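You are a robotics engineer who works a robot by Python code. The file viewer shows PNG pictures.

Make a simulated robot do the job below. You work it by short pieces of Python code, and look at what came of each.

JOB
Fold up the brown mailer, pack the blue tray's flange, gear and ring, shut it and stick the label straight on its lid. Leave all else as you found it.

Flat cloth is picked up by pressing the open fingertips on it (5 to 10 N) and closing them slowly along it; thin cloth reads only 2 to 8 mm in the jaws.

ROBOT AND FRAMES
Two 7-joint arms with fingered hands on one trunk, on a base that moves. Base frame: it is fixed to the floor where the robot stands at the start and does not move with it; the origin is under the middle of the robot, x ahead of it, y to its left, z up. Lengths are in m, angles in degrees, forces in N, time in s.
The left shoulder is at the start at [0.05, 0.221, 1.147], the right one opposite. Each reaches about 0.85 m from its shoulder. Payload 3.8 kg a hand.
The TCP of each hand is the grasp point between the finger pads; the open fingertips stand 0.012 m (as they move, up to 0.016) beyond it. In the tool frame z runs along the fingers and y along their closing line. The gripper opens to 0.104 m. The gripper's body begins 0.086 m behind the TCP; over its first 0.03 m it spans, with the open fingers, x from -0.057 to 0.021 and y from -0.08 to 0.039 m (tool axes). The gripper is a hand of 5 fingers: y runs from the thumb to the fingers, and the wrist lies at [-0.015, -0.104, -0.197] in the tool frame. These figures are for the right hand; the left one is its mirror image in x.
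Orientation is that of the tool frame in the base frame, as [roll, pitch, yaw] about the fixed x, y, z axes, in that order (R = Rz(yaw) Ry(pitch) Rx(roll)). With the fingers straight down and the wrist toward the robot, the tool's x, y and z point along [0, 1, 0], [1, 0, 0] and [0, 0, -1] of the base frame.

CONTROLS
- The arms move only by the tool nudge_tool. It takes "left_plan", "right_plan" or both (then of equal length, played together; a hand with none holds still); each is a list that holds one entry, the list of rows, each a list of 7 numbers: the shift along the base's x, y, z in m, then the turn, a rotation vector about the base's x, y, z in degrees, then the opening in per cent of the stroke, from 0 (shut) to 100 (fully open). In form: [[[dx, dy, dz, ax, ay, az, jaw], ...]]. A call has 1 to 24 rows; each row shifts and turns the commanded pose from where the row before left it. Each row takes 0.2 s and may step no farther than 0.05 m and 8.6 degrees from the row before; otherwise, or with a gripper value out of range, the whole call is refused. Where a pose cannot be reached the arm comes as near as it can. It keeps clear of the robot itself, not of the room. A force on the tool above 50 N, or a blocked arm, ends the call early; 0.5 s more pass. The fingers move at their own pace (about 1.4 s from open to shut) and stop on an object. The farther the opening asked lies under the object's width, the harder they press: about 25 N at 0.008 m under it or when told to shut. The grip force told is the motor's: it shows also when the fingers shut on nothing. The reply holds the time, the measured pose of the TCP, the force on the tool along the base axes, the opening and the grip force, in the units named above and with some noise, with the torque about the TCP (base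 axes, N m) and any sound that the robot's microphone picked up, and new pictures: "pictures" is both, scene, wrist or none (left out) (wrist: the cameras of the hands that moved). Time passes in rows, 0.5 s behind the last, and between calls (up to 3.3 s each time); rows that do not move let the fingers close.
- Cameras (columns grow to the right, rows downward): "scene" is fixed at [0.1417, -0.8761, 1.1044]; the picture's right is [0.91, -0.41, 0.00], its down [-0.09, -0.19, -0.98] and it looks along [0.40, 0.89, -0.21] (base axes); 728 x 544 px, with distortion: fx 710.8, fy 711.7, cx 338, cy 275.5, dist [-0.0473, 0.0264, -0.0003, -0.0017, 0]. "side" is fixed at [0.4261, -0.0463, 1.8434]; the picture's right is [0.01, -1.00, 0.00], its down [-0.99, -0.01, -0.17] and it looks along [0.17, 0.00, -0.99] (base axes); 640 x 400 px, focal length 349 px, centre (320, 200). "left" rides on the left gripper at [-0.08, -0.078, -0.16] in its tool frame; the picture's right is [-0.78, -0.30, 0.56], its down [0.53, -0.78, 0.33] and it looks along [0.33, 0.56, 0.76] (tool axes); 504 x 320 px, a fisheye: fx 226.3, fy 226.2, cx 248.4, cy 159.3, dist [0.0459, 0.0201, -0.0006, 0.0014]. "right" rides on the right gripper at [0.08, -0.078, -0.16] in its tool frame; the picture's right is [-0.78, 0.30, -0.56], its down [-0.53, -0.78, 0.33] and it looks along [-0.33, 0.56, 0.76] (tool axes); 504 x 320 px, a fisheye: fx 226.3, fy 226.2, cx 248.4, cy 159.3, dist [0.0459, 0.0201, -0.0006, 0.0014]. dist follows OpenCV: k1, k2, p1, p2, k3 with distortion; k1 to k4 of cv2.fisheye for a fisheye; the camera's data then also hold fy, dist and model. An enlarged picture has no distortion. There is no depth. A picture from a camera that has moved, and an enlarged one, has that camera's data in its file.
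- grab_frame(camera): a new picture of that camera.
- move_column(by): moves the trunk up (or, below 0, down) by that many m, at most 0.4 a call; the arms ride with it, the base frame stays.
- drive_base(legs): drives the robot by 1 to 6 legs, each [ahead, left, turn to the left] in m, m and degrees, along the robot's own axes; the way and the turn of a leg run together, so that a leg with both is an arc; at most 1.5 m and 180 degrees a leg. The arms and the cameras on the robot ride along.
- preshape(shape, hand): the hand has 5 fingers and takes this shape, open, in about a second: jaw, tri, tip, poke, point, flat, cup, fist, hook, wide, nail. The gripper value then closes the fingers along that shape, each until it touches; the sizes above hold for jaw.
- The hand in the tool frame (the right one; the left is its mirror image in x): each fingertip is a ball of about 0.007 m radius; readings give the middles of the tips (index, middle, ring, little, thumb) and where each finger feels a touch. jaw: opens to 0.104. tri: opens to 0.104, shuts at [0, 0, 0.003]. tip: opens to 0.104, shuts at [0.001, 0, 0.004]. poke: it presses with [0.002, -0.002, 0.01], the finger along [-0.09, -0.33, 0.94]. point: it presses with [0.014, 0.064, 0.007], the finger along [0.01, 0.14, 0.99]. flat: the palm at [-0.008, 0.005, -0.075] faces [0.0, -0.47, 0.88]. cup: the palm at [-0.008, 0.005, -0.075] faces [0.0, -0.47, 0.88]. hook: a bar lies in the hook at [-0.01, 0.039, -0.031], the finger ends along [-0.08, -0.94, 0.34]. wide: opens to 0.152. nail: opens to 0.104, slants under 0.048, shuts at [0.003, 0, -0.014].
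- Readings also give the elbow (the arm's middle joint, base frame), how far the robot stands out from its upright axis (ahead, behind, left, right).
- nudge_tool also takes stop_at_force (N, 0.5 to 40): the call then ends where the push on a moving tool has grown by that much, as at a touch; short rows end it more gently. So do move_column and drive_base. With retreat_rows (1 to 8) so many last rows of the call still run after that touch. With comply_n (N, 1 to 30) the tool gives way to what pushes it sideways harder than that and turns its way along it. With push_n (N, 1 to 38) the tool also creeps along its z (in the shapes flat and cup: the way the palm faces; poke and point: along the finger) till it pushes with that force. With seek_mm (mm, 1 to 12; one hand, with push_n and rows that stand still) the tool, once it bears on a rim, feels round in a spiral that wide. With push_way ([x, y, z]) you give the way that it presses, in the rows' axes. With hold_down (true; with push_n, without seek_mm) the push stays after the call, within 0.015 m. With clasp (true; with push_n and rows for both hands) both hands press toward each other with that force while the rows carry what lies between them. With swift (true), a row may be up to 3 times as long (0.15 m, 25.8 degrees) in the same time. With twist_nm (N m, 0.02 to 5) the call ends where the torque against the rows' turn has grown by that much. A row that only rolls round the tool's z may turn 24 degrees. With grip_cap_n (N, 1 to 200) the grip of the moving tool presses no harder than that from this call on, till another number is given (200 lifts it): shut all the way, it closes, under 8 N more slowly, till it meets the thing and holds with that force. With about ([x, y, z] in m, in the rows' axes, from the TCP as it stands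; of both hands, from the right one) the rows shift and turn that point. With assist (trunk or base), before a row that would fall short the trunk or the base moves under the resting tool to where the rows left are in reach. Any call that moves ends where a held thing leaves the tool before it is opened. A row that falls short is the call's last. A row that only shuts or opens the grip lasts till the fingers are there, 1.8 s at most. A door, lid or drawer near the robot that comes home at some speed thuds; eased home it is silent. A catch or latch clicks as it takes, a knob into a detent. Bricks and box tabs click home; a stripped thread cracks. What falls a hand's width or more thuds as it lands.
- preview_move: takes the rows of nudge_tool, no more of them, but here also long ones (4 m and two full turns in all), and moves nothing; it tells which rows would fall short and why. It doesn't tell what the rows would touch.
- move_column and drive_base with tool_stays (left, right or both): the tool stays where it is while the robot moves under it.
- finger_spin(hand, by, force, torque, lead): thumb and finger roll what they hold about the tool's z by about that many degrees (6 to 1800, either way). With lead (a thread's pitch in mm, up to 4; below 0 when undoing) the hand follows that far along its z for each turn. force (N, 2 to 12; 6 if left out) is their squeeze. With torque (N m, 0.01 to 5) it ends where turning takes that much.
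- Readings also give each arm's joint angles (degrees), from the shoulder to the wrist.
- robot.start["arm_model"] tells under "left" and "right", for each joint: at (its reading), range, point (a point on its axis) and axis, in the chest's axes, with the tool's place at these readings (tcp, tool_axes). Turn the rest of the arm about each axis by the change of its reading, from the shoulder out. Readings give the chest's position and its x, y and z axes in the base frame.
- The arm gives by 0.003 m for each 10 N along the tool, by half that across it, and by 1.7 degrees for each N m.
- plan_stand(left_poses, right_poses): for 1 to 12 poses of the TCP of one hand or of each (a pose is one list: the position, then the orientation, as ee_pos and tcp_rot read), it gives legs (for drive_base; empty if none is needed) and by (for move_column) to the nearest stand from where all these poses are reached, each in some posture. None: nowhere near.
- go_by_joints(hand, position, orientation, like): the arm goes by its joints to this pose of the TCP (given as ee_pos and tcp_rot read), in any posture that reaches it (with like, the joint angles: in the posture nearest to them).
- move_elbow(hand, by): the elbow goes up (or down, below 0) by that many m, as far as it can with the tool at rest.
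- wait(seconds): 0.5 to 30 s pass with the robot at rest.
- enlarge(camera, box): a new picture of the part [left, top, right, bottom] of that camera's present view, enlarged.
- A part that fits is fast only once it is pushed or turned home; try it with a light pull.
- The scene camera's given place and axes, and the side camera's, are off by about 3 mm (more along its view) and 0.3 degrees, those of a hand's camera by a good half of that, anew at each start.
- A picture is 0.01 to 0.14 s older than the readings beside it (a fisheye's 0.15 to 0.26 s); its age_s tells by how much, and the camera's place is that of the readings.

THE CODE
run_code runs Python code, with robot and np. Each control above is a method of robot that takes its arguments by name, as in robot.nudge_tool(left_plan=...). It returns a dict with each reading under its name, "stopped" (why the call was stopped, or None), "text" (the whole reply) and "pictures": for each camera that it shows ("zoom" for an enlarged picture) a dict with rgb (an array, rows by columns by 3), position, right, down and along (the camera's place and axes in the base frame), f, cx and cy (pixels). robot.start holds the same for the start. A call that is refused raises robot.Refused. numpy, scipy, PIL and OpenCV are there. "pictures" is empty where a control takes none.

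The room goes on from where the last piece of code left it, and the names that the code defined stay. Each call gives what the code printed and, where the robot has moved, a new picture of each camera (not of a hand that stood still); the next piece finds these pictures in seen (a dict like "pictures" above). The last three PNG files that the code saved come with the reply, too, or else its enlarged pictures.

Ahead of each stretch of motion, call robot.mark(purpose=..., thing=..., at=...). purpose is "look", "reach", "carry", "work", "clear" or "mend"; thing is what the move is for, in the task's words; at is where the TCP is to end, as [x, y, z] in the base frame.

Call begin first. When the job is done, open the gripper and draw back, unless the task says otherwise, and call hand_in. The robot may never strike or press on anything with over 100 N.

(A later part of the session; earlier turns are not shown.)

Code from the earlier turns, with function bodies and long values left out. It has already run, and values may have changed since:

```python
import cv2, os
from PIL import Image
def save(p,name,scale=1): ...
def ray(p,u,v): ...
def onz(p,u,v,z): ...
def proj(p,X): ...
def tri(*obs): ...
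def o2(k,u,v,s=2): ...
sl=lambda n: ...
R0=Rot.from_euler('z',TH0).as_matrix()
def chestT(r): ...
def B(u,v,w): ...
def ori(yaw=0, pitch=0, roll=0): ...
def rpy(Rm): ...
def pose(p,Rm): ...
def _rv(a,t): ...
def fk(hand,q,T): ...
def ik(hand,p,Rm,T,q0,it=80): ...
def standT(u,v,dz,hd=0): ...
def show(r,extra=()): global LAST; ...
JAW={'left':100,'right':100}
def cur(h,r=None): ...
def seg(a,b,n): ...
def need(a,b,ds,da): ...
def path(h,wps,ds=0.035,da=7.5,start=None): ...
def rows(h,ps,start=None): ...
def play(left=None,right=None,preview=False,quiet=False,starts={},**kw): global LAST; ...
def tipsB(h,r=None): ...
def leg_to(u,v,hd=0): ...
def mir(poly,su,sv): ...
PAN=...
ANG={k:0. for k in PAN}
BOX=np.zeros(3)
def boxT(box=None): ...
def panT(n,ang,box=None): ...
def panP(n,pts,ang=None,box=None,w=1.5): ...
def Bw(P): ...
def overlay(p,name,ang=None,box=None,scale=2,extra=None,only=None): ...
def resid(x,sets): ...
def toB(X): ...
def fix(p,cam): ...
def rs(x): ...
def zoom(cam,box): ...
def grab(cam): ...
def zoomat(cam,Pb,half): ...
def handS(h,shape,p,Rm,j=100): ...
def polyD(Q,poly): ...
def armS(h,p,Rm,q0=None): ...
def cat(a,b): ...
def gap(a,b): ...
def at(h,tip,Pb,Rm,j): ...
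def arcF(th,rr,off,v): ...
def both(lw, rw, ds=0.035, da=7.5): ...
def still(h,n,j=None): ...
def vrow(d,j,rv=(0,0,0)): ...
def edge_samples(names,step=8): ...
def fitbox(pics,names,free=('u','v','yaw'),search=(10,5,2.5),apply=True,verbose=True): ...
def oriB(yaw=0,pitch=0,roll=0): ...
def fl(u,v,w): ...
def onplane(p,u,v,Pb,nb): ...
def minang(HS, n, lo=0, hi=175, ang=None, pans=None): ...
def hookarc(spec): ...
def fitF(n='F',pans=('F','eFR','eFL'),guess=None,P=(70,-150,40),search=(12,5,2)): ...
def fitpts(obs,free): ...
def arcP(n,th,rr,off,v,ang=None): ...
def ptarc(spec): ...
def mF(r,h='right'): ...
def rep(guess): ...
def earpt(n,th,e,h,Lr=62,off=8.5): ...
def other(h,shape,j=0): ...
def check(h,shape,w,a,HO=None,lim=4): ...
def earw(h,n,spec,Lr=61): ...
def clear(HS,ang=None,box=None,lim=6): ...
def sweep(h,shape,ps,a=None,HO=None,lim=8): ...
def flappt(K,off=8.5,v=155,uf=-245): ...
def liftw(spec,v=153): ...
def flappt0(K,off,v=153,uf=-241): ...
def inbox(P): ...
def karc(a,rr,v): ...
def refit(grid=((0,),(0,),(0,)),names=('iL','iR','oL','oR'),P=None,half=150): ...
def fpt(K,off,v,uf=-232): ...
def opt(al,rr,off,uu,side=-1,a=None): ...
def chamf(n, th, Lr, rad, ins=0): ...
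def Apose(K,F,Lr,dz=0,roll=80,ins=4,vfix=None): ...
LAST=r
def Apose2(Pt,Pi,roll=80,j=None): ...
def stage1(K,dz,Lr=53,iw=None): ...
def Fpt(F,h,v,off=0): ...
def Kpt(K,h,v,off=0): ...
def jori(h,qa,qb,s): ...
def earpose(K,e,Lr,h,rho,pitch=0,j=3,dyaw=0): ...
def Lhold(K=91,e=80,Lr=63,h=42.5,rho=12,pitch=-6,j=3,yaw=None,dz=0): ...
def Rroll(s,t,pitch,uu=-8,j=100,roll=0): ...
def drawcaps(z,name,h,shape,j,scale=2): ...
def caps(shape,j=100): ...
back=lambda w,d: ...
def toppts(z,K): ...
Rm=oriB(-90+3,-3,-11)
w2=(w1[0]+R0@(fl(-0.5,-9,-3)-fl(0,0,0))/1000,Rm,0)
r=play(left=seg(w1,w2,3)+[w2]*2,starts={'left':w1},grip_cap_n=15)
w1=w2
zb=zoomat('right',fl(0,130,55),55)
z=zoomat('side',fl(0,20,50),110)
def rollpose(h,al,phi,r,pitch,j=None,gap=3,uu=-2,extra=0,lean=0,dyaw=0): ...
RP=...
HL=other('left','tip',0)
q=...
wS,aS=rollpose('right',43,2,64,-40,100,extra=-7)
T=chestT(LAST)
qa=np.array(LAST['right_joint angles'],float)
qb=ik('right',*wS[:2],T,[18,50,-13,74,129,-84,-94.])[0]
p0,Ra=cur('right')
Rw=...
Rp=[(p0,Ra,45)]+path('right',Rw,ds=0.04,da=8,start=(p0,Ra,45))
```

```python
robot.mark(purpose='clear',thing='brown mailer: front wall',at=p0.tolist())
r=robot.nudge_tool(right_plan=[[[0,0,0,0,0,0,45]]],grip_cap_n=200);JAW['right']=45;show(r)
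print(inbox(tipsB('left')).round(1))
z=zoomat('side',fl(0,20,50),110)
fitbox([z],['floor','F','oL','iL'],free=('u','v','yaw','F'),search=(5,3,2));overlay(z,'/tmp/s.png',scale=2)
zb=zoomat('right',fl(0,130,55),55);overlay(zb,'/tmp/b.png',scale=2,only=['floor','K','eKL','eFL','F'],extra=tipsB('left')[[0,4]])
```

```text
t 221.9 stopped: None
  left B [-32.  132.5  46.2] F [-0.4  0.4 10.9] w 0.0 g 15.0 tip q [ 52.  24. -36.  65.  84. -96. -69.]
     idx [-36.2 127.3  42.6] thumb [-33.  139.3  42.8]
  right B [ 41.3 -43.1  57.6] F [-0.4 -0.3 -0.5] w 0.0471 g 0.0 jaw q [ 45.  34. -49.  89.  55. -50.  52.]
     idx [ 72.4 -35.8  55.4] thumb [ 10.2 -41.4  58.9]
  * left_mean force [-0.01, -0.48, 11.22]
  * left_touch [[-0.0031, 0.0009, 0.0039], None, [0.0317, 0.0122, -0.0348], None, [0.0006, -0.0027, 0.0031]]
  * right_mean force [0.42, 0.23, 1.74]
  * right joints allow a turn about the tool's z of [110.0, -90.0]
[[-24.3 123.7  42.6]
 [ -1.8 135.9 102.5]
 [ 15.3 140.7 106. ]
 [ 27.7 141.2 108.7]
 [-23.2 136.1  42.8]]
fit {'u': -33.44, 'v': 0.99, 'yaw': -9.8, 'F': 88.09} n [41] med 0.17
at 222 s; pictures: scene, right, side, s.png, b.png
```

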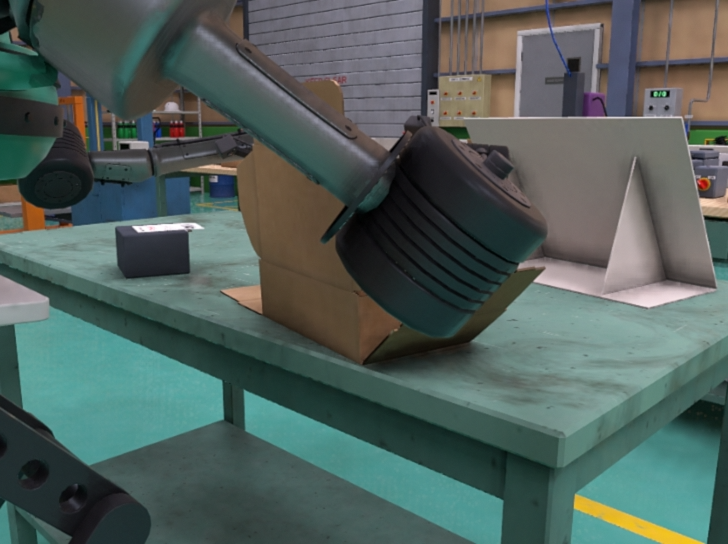

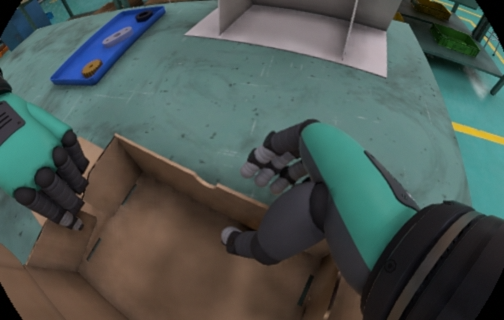

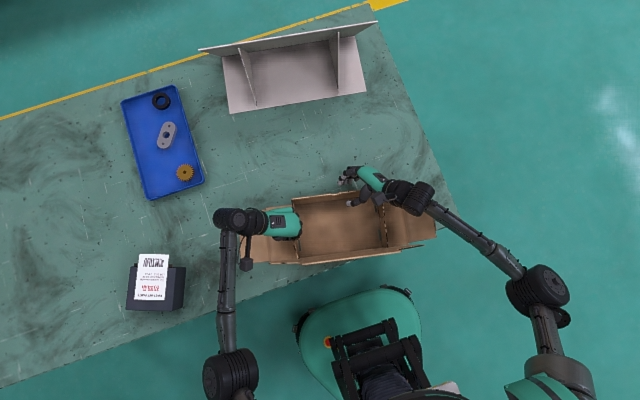

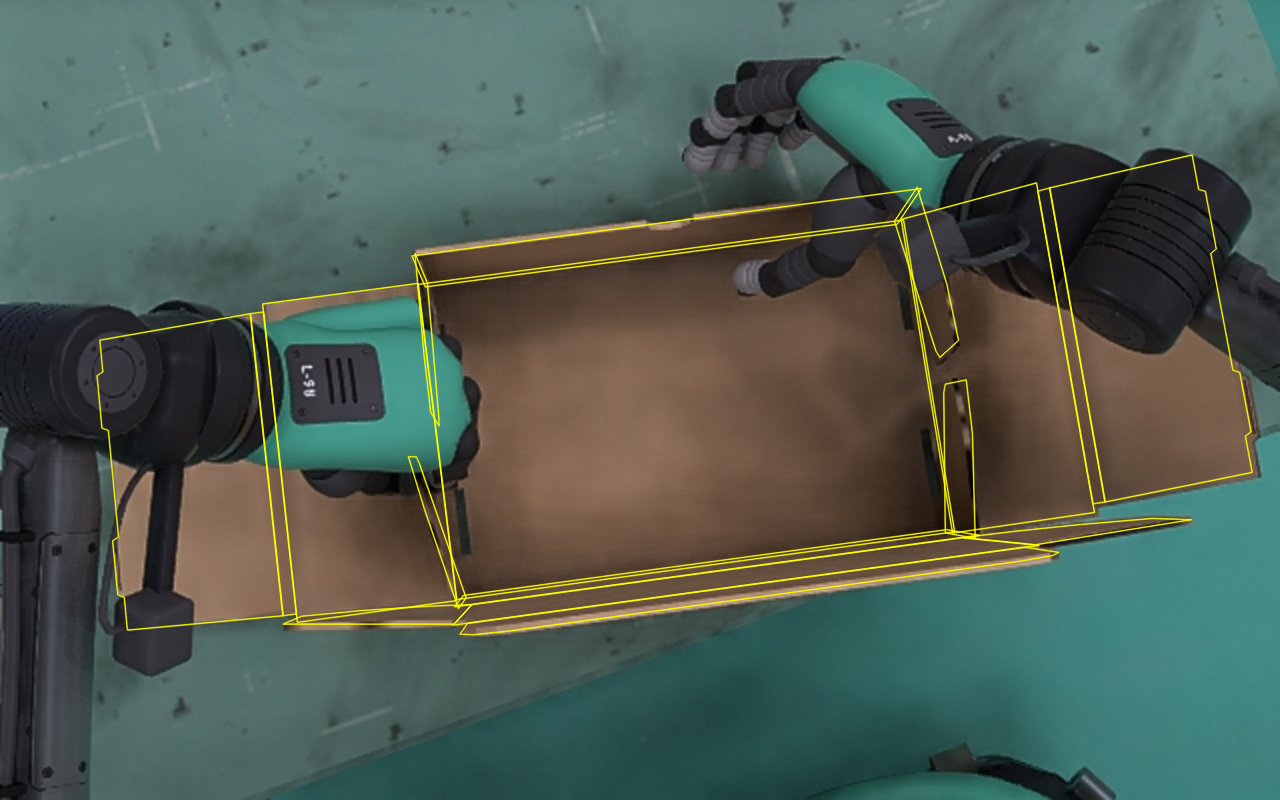

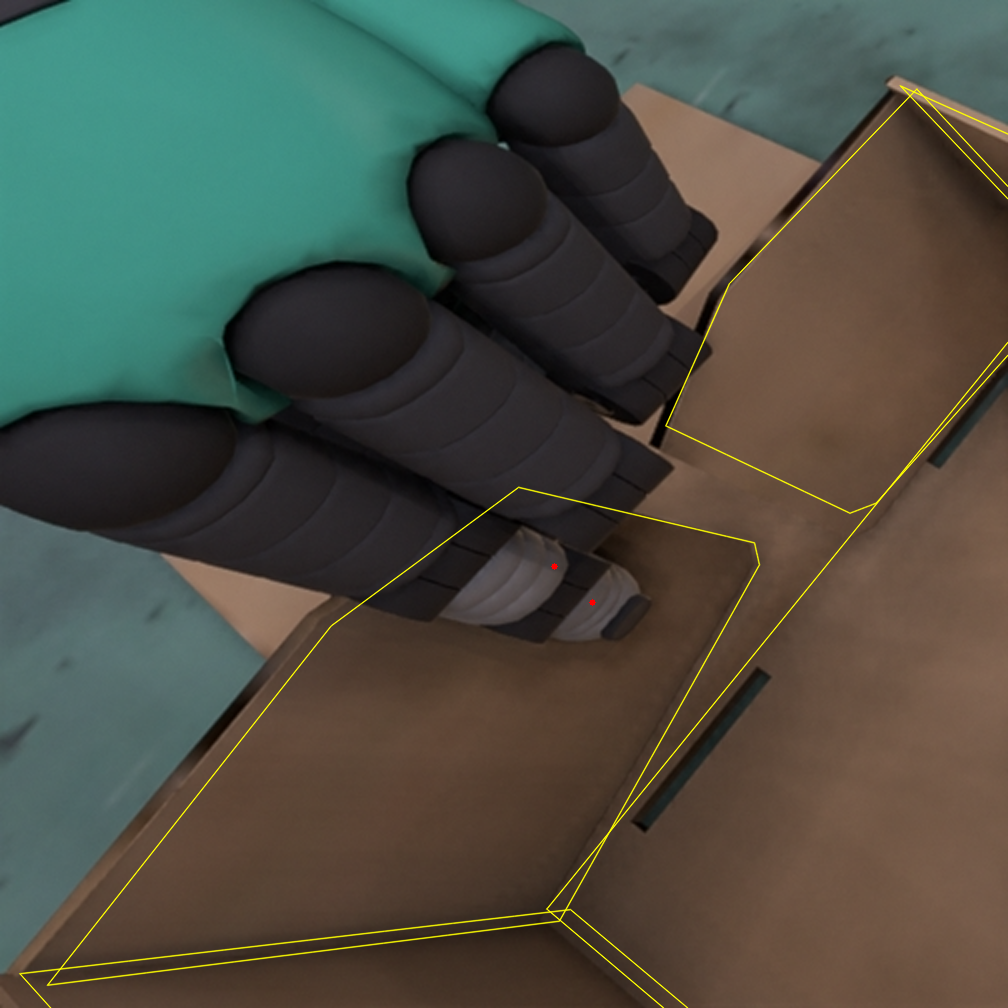

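```python
Rp=path('right',Rw,ds=0.04,da=8)
raise_=[rollpose('right',*t)[0] for t in RP[1:8]]
robot.mark(purpose='work',thing='brown mailer: right side wall',at=raise_[-1][0].tolist())
print(len(Rp)+len(raise_))
r=play(right=Rp+raise_);wR=raise_[-1]
ANG.update(oR=90,sR=5,iR=5,eFR=90,eKR=90)
z=zoomat('side',fl(0,-20,50),110);overlay(z,'/tmp/s.png',scale=2,extra=tipsB('right'))
overlay(zoomat('left',fl(0,-120,80),60),'/tmp/l.png',scale=2,only=['floor','oR','sR','iR','eFR','eKR'])
print(inbox(tipsB('right')).round(1))
```

```text
23
t 227.0 stopped: None
  left B [-32.3 132.5  46. ] F [-2.3  0.1  9.7] w 0.0 g 14.4 tip q [ 52.  24. -36.  66.  84. -96. -69.]
     idx [-36.  129.3  42.6] thumb [-32.9 140.6  42.7]
  right B [ -66.6 -159.2  113.4] F [-0.4 -0.8  0.4] w 0.1032 g 0.0 jaw q [ 23.  48. -19.  93. 120. -68. -76.]
     idx [ -64.1 -110.1  147. ] thumb [ -74.2 -204.8   76.8]
  * left_touch [[-0.0021, 0.001, 0.0041], None, [0.0323, 0.0129, -0.0342], None, [-0.0001, -0.0027, 0.0023]]
  * right_touch [None, [-0.0067, 0.061, 0.0124], None, None, None]
  * right joints allow a turn about the tool's z of [50.0, -120.0]
[[ -11.3 -114.7  147. ]
 [   5.3 -114.9  144.2]
 [  22.1 -114.9  149. ]
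 [  37.6 -129.3  163. ]
 [  -5.1 -209.7   76.8]]
at 227 s; pictures: scene, right, side, s.png, l.png
```

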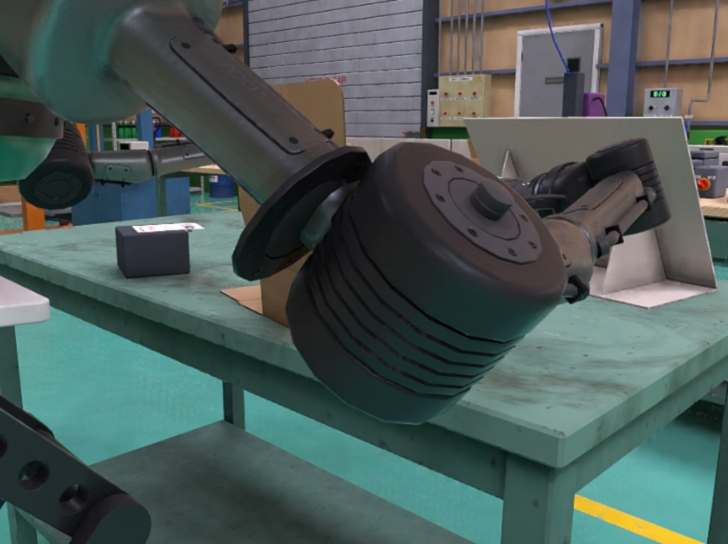

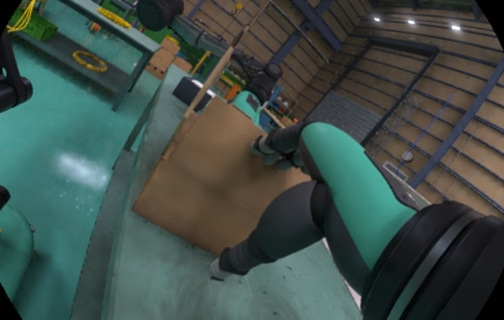

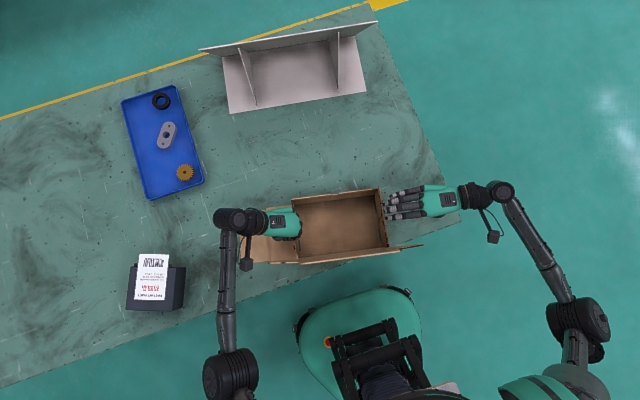

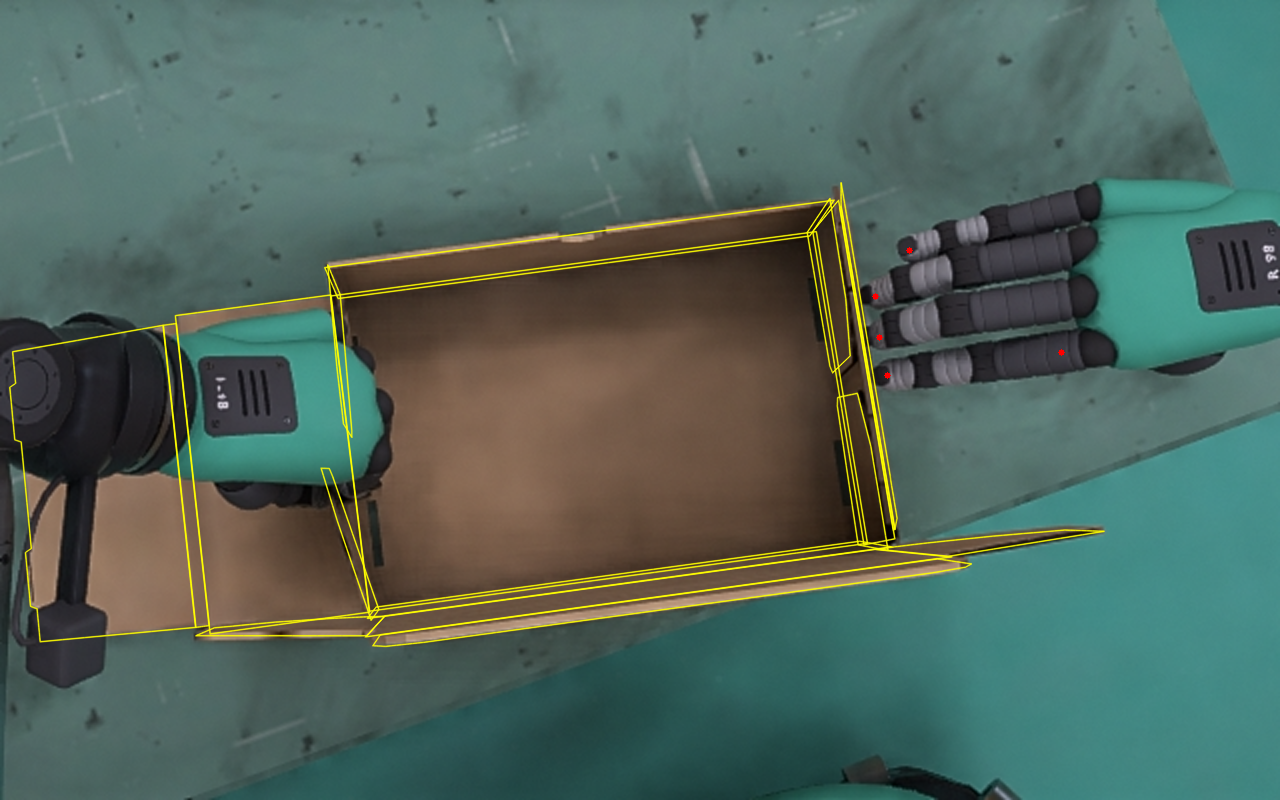

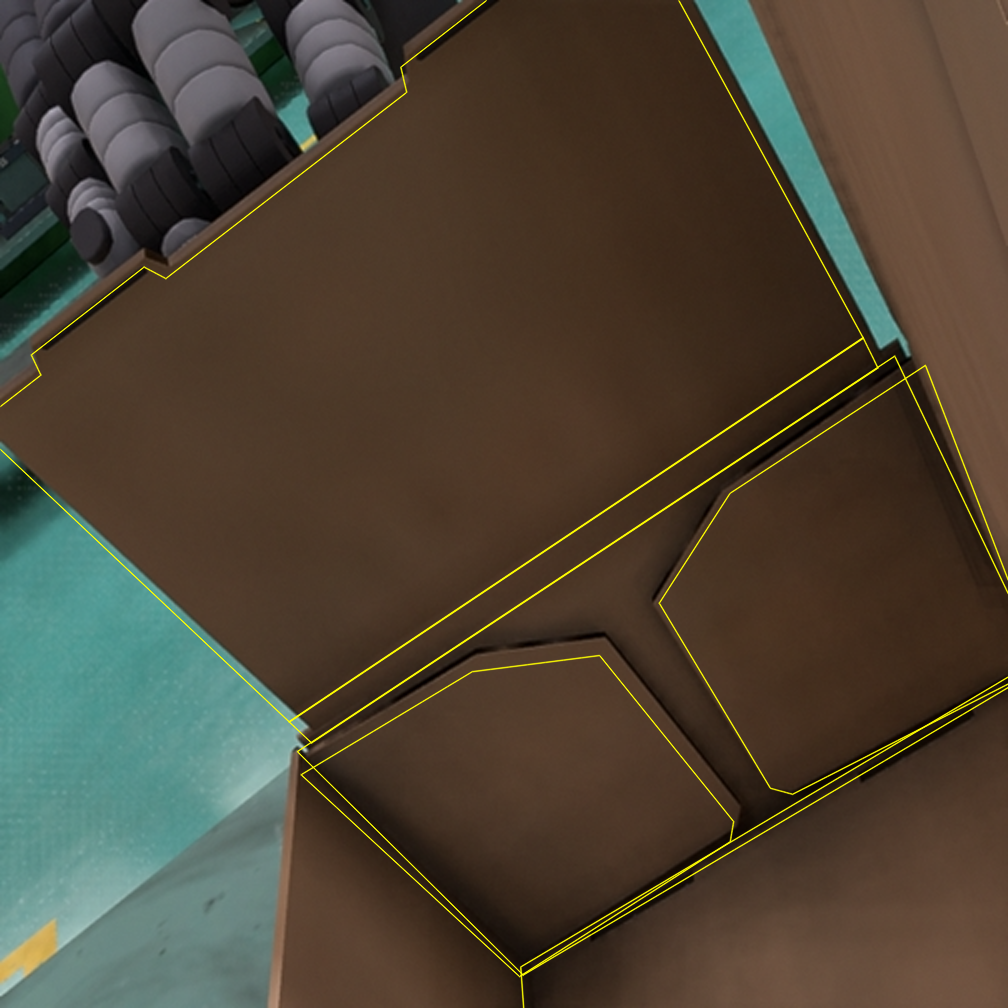

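```python
ps=[rollpose('right',*t)[0] for t in RP[8:16]]
robot.mark(purpose='work',thing='brown mailer: right inner wall',at=ps[-1][0].tolist())
r=play(right=ps,starts={'right':wR});wR=ps[-1]
ANG.update(oR=90,sR=46,iR=46)
z=zoomat('side',fl(0,-20,50),110);overlay(z,'/tmp/s.png',scale=2,extra=tipsB('right'))
overlay(zoomat('left',fl(0,-110,60),60),'/tmp/l.png',scale=2,only=['floor','oR','sR','iR','eFR','eKR'])
overlay(grab('right'),'/tmp/r.png',scale=2,only=['floor','oR','sR','iR','eFR','eKR'])
print(inbox(tipsB('right')).round(1))
```

```text
t 229.1 stopped: None
  left B [-31.4 133.9  45.2] F [ 1.9 -1.2  9.7] w 0.0 g 15.1 tip q [ 52.  24. -37.  66.  84. -96. -69.]
     idx [-35.1 130.7  41.7] thumb [-30.6 141.3  41.6]
  right B [-56.9 -94.1  91.1] F [-0.8 -2.9  7.5] w 0.0717 g 0.1 jaw q [ 42.  43. -40.  98.  90. -69. -48.]
     idx [-54.8 -48.4  97.6] thumb [ -65.  -140.4   80.7]
  * left_touch [[-0.0009, 0.0013, 0.0038], None, [0.0324, 0.0119, -0.0342], None, [0.0014, -0.0027, 0.0031]]
  * right_touch [None, None, None, None, [0.0001, -0.0475, 0.0049]]
  * right joints allow a turn about the tool's z of [130.0, -140.0]
[[ -12.6  -52.3   97.6]
 [   3.8  -56.2   95.7]
 [  21.1  -55.5   97.9]
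 [  36.7  -56.3  113.3]
 [  -7.  -144.7   80.7]]
at 229 s; pictures: scene, right, side, s.png, l.png, r.png
```

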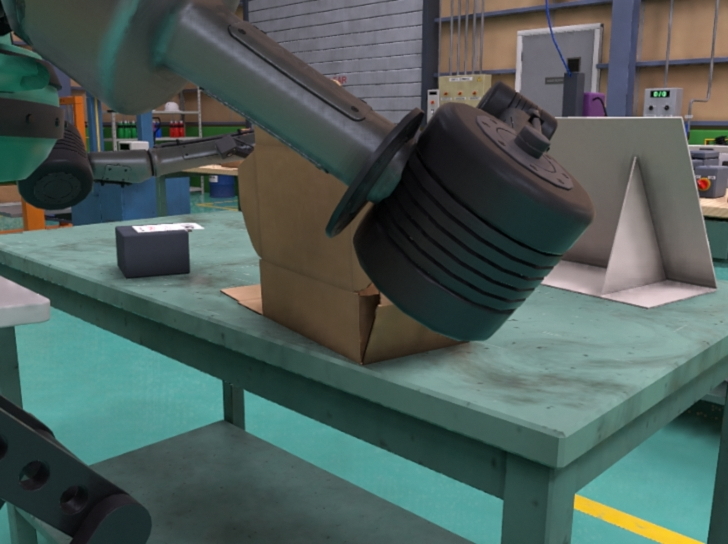

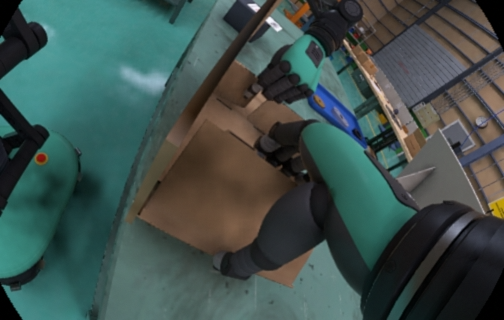

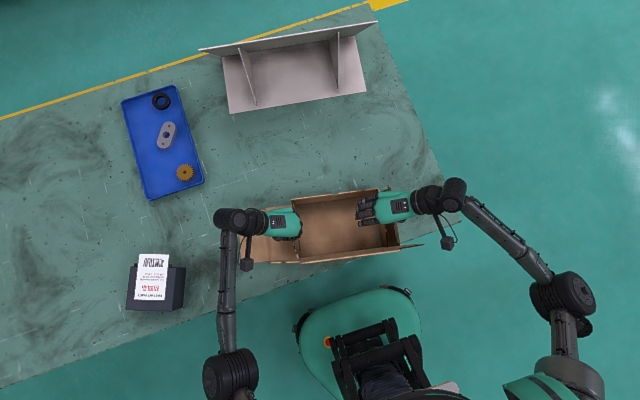

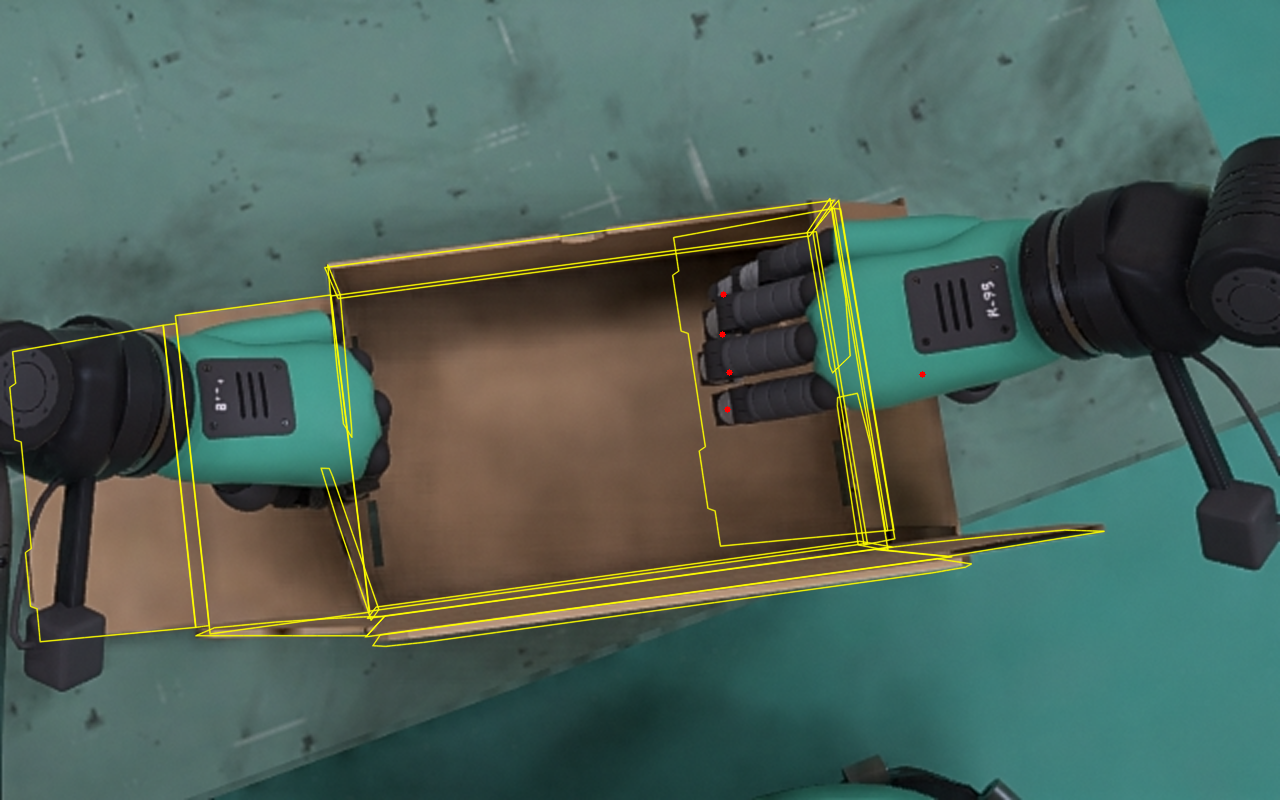

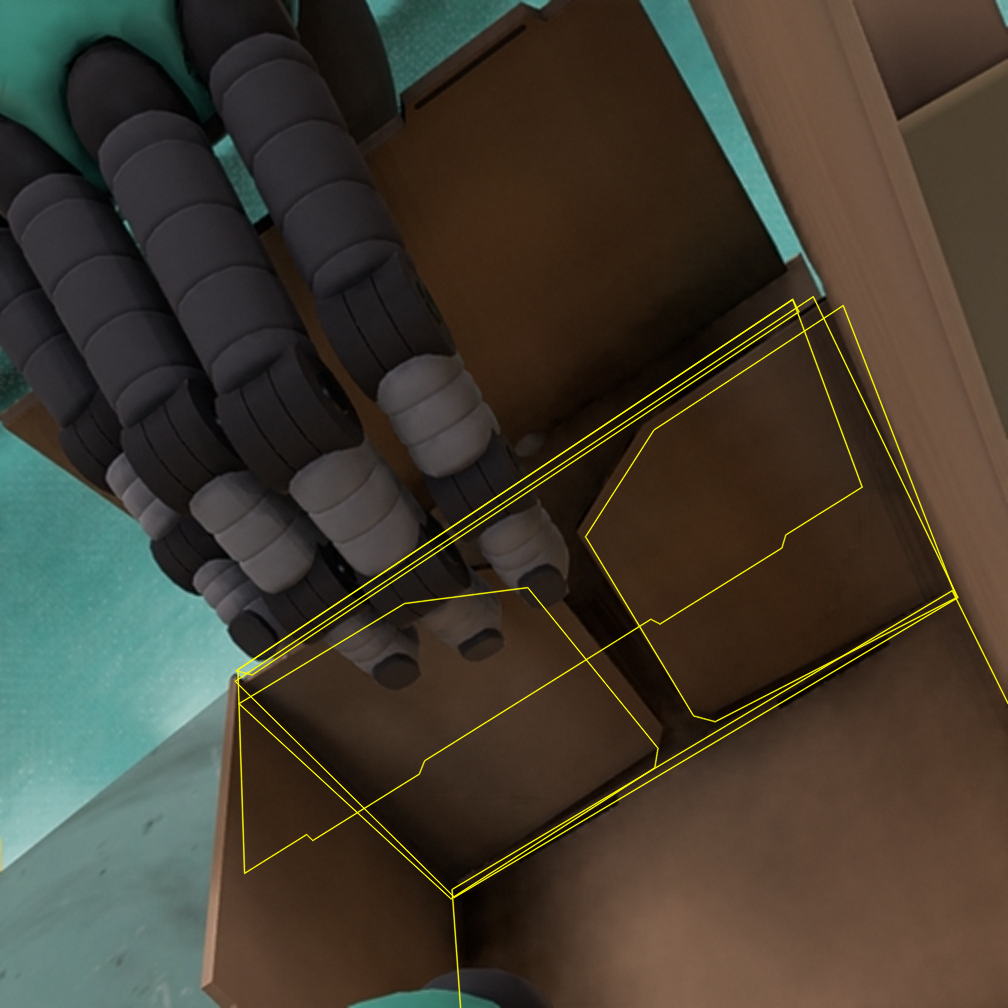

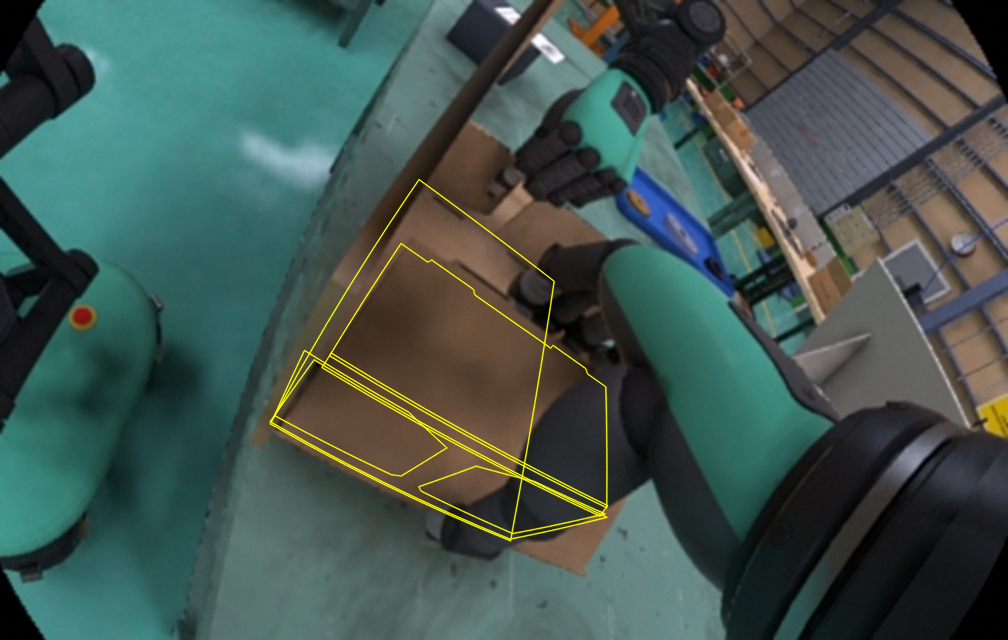

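```python
def Rt(v,w,pitch,j,uu=-2,h='right'):
    sd=-1 if h=='right' else 1
    return at(h,(-3,7+0.52*j,3.5),fl(uu,sd*abs(v),w),oriB(-sd*90,pitch),j)
Rw=[Rt(60,135,-22,85),Rt(110,172,-36,100),Rt(190,165,-44,100),Rt(232,140,-46,100)]
Rp=path('right',Rw,start=wR,ds=0.035)
sweep('right','jaw',Rp,{**ANG,'oR':45,'sR':12,'iR':12},lim=10)
robot.mark(purpose='mend',thing='brown mailer: right inner wall',at=Rp[-1][0].tolist())
r=play(right=Rp,starts={'right':wR});wR=Rp[-1]
ANG.update(oR=47,sR=12,iR=12)
z=zoomat('side',fl(0,-60,50),110);overlay(z,'/tmp/s.png',scale=2,extra=tipsB('right'))
zl=zoomat('left',fl(0,-150,70),60);overlay(zl,'/tmp/l.png',scale=2,only=['floor','oR','sR','iR','eFR','eKR'])
pr=grab('right');overlay(pr,'/tmp/r.png',scale=2,only=['floor','oR','sR','iR','eFR','eKR'])
print(inbox(tipsB('right')).round(1))
```

```text
rows 9 near {'iR:th': (-2.4, 3)} gap (999,) ikerr 0 q [ 18.  50.  -9.  76. 134. -85. -92.]
t 231.8 stopped: None
  left B [-31.5 133.1  46.1] F [-0.3 -0.1 10. ] w 0.0 g 14.9 tip q [ 52.  24. -36.  66.  84. -96. -69.]
     idx [-35.2 129.9  42.6] thumb [-30.7 140.5  42.5]
  right B [ -85.  -269.4   98.3] F [-0.8  0.1 -0.1] w 0.0968 g 0.1 jaw q [ 17.  50.  -9.  77. 134. -85. -92.]
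     idx [ -83.7 -228.1  135.2] thumb [ -92.6 -308.5   54.9]
  * left_touch [[-0.0022, 0.0007, 0.0039], None, [0.0323, 0.0127, -0.0357], None, [0.0006, -0.0038, 0.0033]]
  * right joints allow a turn about the tool's z of [80.0, -90.0]
[[ -10.6 -234.3  135.2]
 [   6.  -231.6  137.7]
 [  22.6 -234.7  140. ]
 [  38.9 -249.4  152.1]
 [  -5.6 -315.1   54.9]]
at 233 s; pictures: scene, right, side, s.png, l.png, r.png
```

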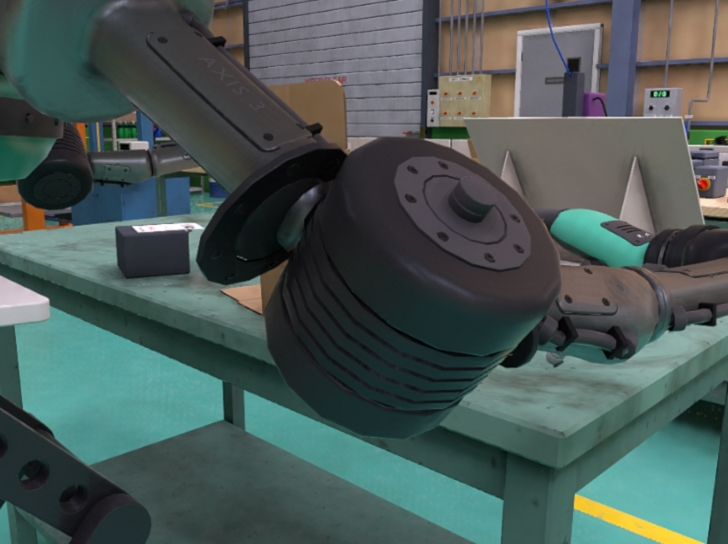

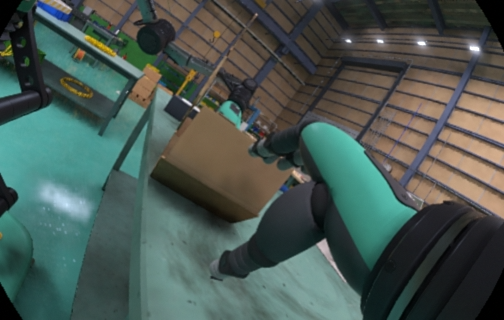

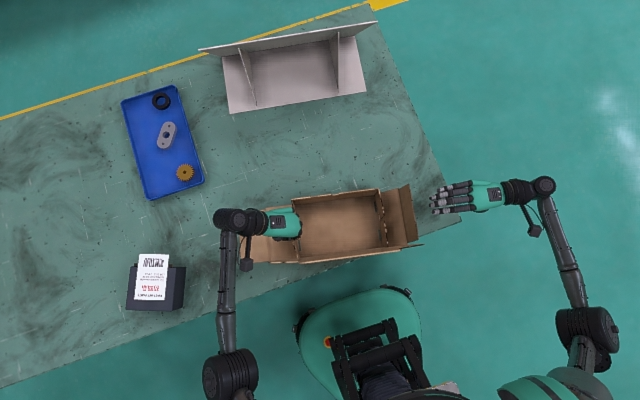

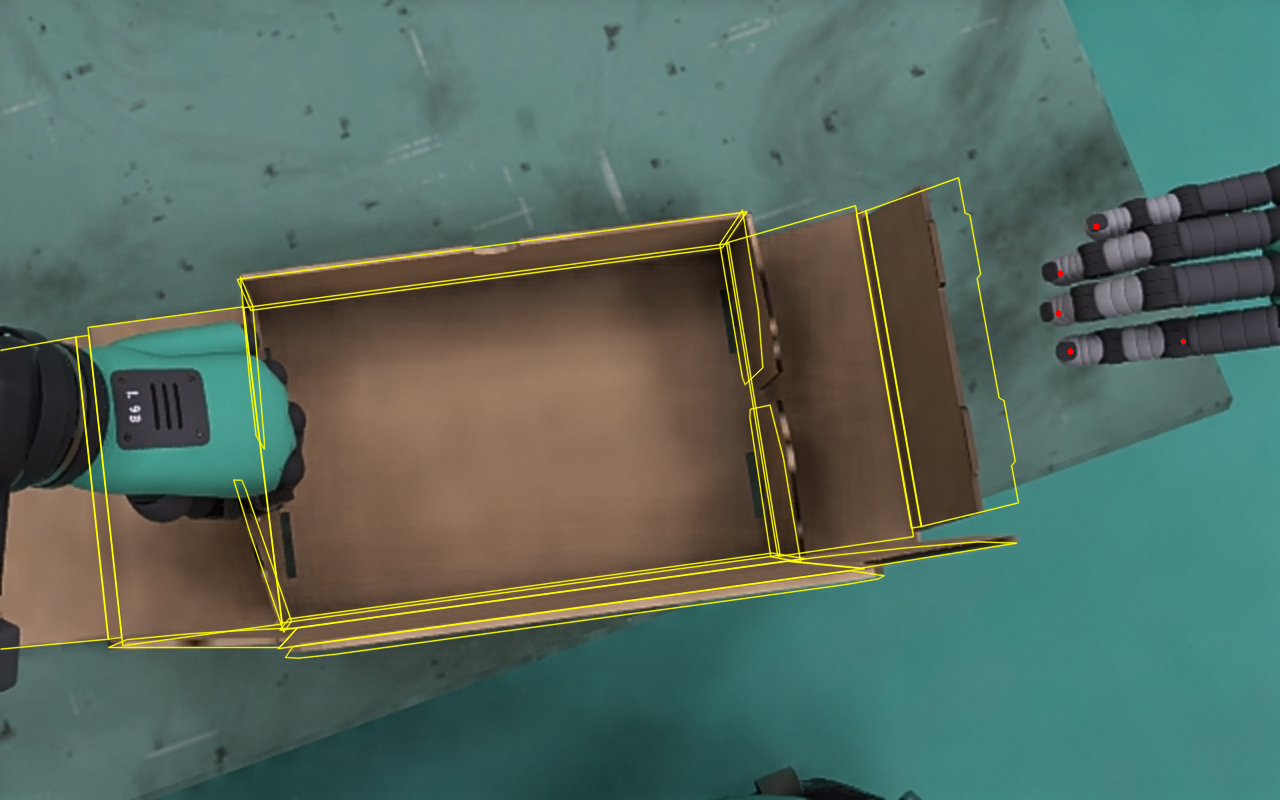

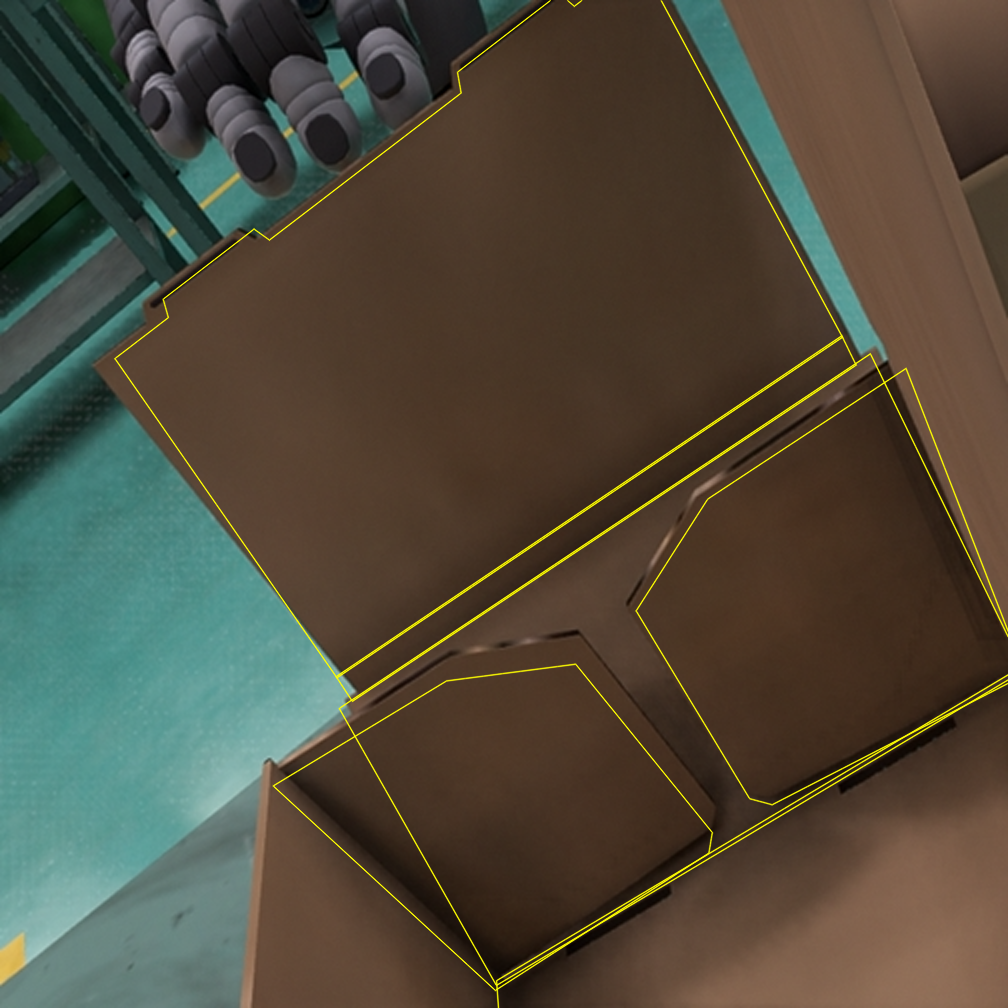

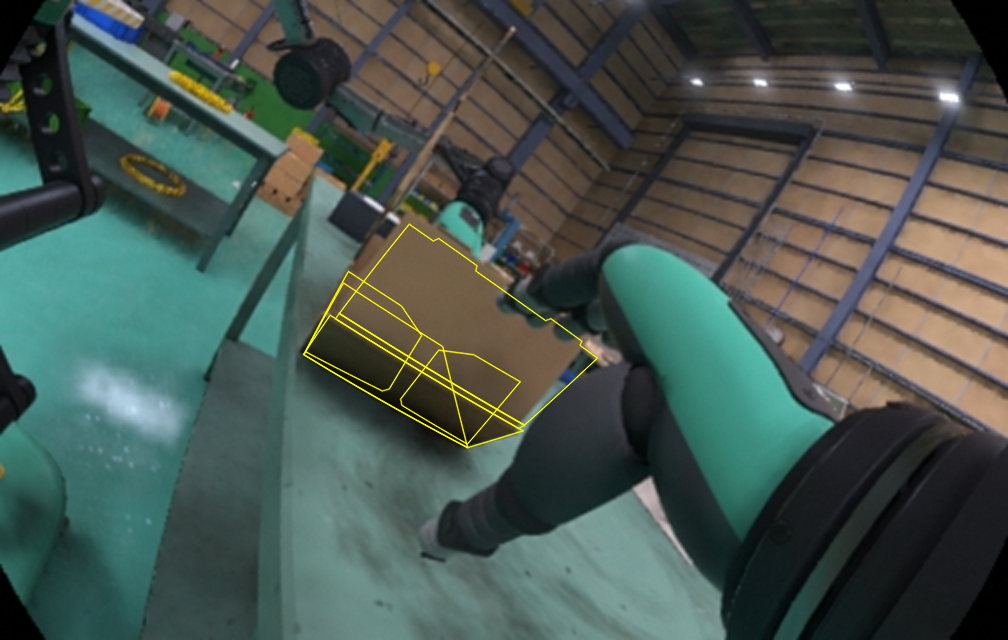

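```python
def chord(h,al,phi,r,tt,gap,uu=-2,extra=0):
    sd=-1 if h=='right' else 1;n='R' if sd<0 else 'L'
    a={**ANG,'o'+n:al,'s'+n:phi/2,'i'+n:phi/2,'eF'+n:90,'eK'+n:90}
    f=inbox(opt(al,83.7+r,8.8-extra,uu,sd,a))[0];t=inbox(panP('o'+n,[(uu,sd*(198.7+tt),1.5-9-gap)],a))[0]
    ds=abs(t[1])-abs(f[1]);dw=f[2]-t[2];span=np.hypot(ds,dw)
    return rollpose(h,al,phi,r,-np.degrees(np.arctan2(dw,ds)),float(np.clip((span-15)/1.04,0,100)),uu=uu,extra=extra)
fitbox([z],['floor','F','oL','iL'],free=('u','v','yaw','F'),search=(5,3,2))
ANG.update(oR=45,sR=18.5,iR=18.5,eFR=83,eKR=83)
S1=[rollpose('right',45,37,50,-46,90,extra=-30),rollpose('right',45,37,50,-46,85,extra=-3),rollpose('right',56,37,50,-47,82),rollpose('right',67,38,50,-48,78),rollpose('right',78,39,50,-49,74),rollpose('right',88,41,50,-50,68)]
S1+=[chord('right',90,*t) for t in ((50,49,-15,6),(59,48,-16,3),(68,48,-18,1.5),(77,48,-19,1),(86,48,-21,1),(95,48,-23,1),(104,48,-26,1))]
q=None
for w,a in S1:
    A,q,e=armS('right',*w[:2],q);HA=cat(handS('right','jaw',*w),A)
    print(a['oR'],a['sR']*2,inbox(toB(w[0]))[0].round(),round(w[2]),{k:v for k,v in clear(HA,a,lim=6).items() if k!='iR:fin' or v<-1.5},round(e*1000),q.round().astype(int).tolist())
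ps=[w for w,a in S1];rw=np.array(rows('right',ps,wR));print(np.linalg.norm(rw[:,:3],axis=1).round(3),np.linalg.norm(rw[:,3:6],axis=1).round(1))
```

```text
fit {'u': -32.35, 'v': 10.87, 'yaw': -10.08, 'F': 88.47} n [41] med 0.11
45 37.0 [  -5. -264.   70.] 90 {} 0 [17, 47, -11, 76, 131, -82, -94]
45 37.0 [  -5. -236.   75.] 85 {} 0 [17, 46, -12, 80, 130, -79, -92]
56 37.0 [  -5. -209.   88.] 82 {} 0 [17, 44, -13, 83, 130, -76, -89]
67 38.0 [  -5. -182.   97.] 78 {} 0 [18, 43, -14, 86, 129, -73, -87]
78 39.0 [  -5. -154.  100.] 74 {} 0 [19, 40, -16, 87, 127, -70, -86]
88 41.0 [  -5. -127.   99.] 68 {} 0 [21, 38, -18, 87, 126, -68, -86]
90 50.0 [  -5. -114.   96.] 60 {'oR:th': 6.0} 0 [21, 36, -20, 87, 125, -66, -86]
90 59.0 [  -5. -110.   92.] 57 {'oR:th': 2.8} 0 [23, 38, -22, 89, 122, -65, -82]
90 68.0 [  -5. -106.   88.] 57 {'eKR:th': 5.3, 'oR:th': 1.2} 0 [24, 39, -24, 90, 118, -63, -79]
90 77.0 [  -5. -104.   85.] 56 {'eKR:th': 4.7, 'oR:th': 0.5} 0 [27, 41, -27, 92, 113, -61, -74]
90 86.0 [  -5. -102.   80.] 55 {'eKR:th': 4.4, 'oR:th': 0.3} 0 [30, 42, -30, 93, 109, -61, -69]
90 95.0 [  -5. -101.   75.] 54 {'eKR:th': 4.2, 'oR:th': 0.1} 0 [32, 43, -33, 94, 105, -61, -65]
90 104.0 [  -5. -100.   70.] 52 {'eKR:th': 4.0, 'oR:th': 0.0} 0 [34, 43, -36, 95, 101, -61, -61]
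[0.037 0.029 0.03  0.028 0.028 0.027 0.014 0.005 0.005 0.005 0.005 0.005 0.005] [0.3 0.  1.  1.  1.  1.  0.  3.9 4.3 5.4 4.9 4.8 3.9]
at 233 s; pictures: none, as the robot has not moved
```

```python
BOX[:]=[-33.3,1.2,-9.8]
def slotov(z,name,scale=2):
    im=cv2.resize(z['rgb'],None,fx=scale,fy=scale,interpolation=cv2.INTER_CUBIC).copy()
    for su in(-1,1):
        for sv in(-1,1):
            Q=panP('floor',[(su*25,sv*112),(su*56.5,sv*112),(su*56.5,sv*116.6),(su*25,sv*116.6)],w=3)
            cv2.polylines(im,[(((proj(z,Bw(Q))+0.5)*scale-0.5)*16).astype(np.int32)],True,(255,255,0),1,cv2.LINE_AA,4)
    for n in('floor','F','oR','oL'):
        Q=panP(n,PAN[n][3],w=1.5);cv2.polylines(im,[(((proj(z,Bw(Q))+0.5)*scale-0.5)*16).astype(np.int32)],True,(0,255,255),1,cv2.LINE_AA,4)
    Image.fromarray(im).save(name)
slotov(zoomat('side',fl(0,-115,10),50),'/tmp/a.png');slotov(zoomat('side',fl(0,115,10),50),'/tmp/b.png')
```

```text
at 236 s; pictures: a.png, b.png
```

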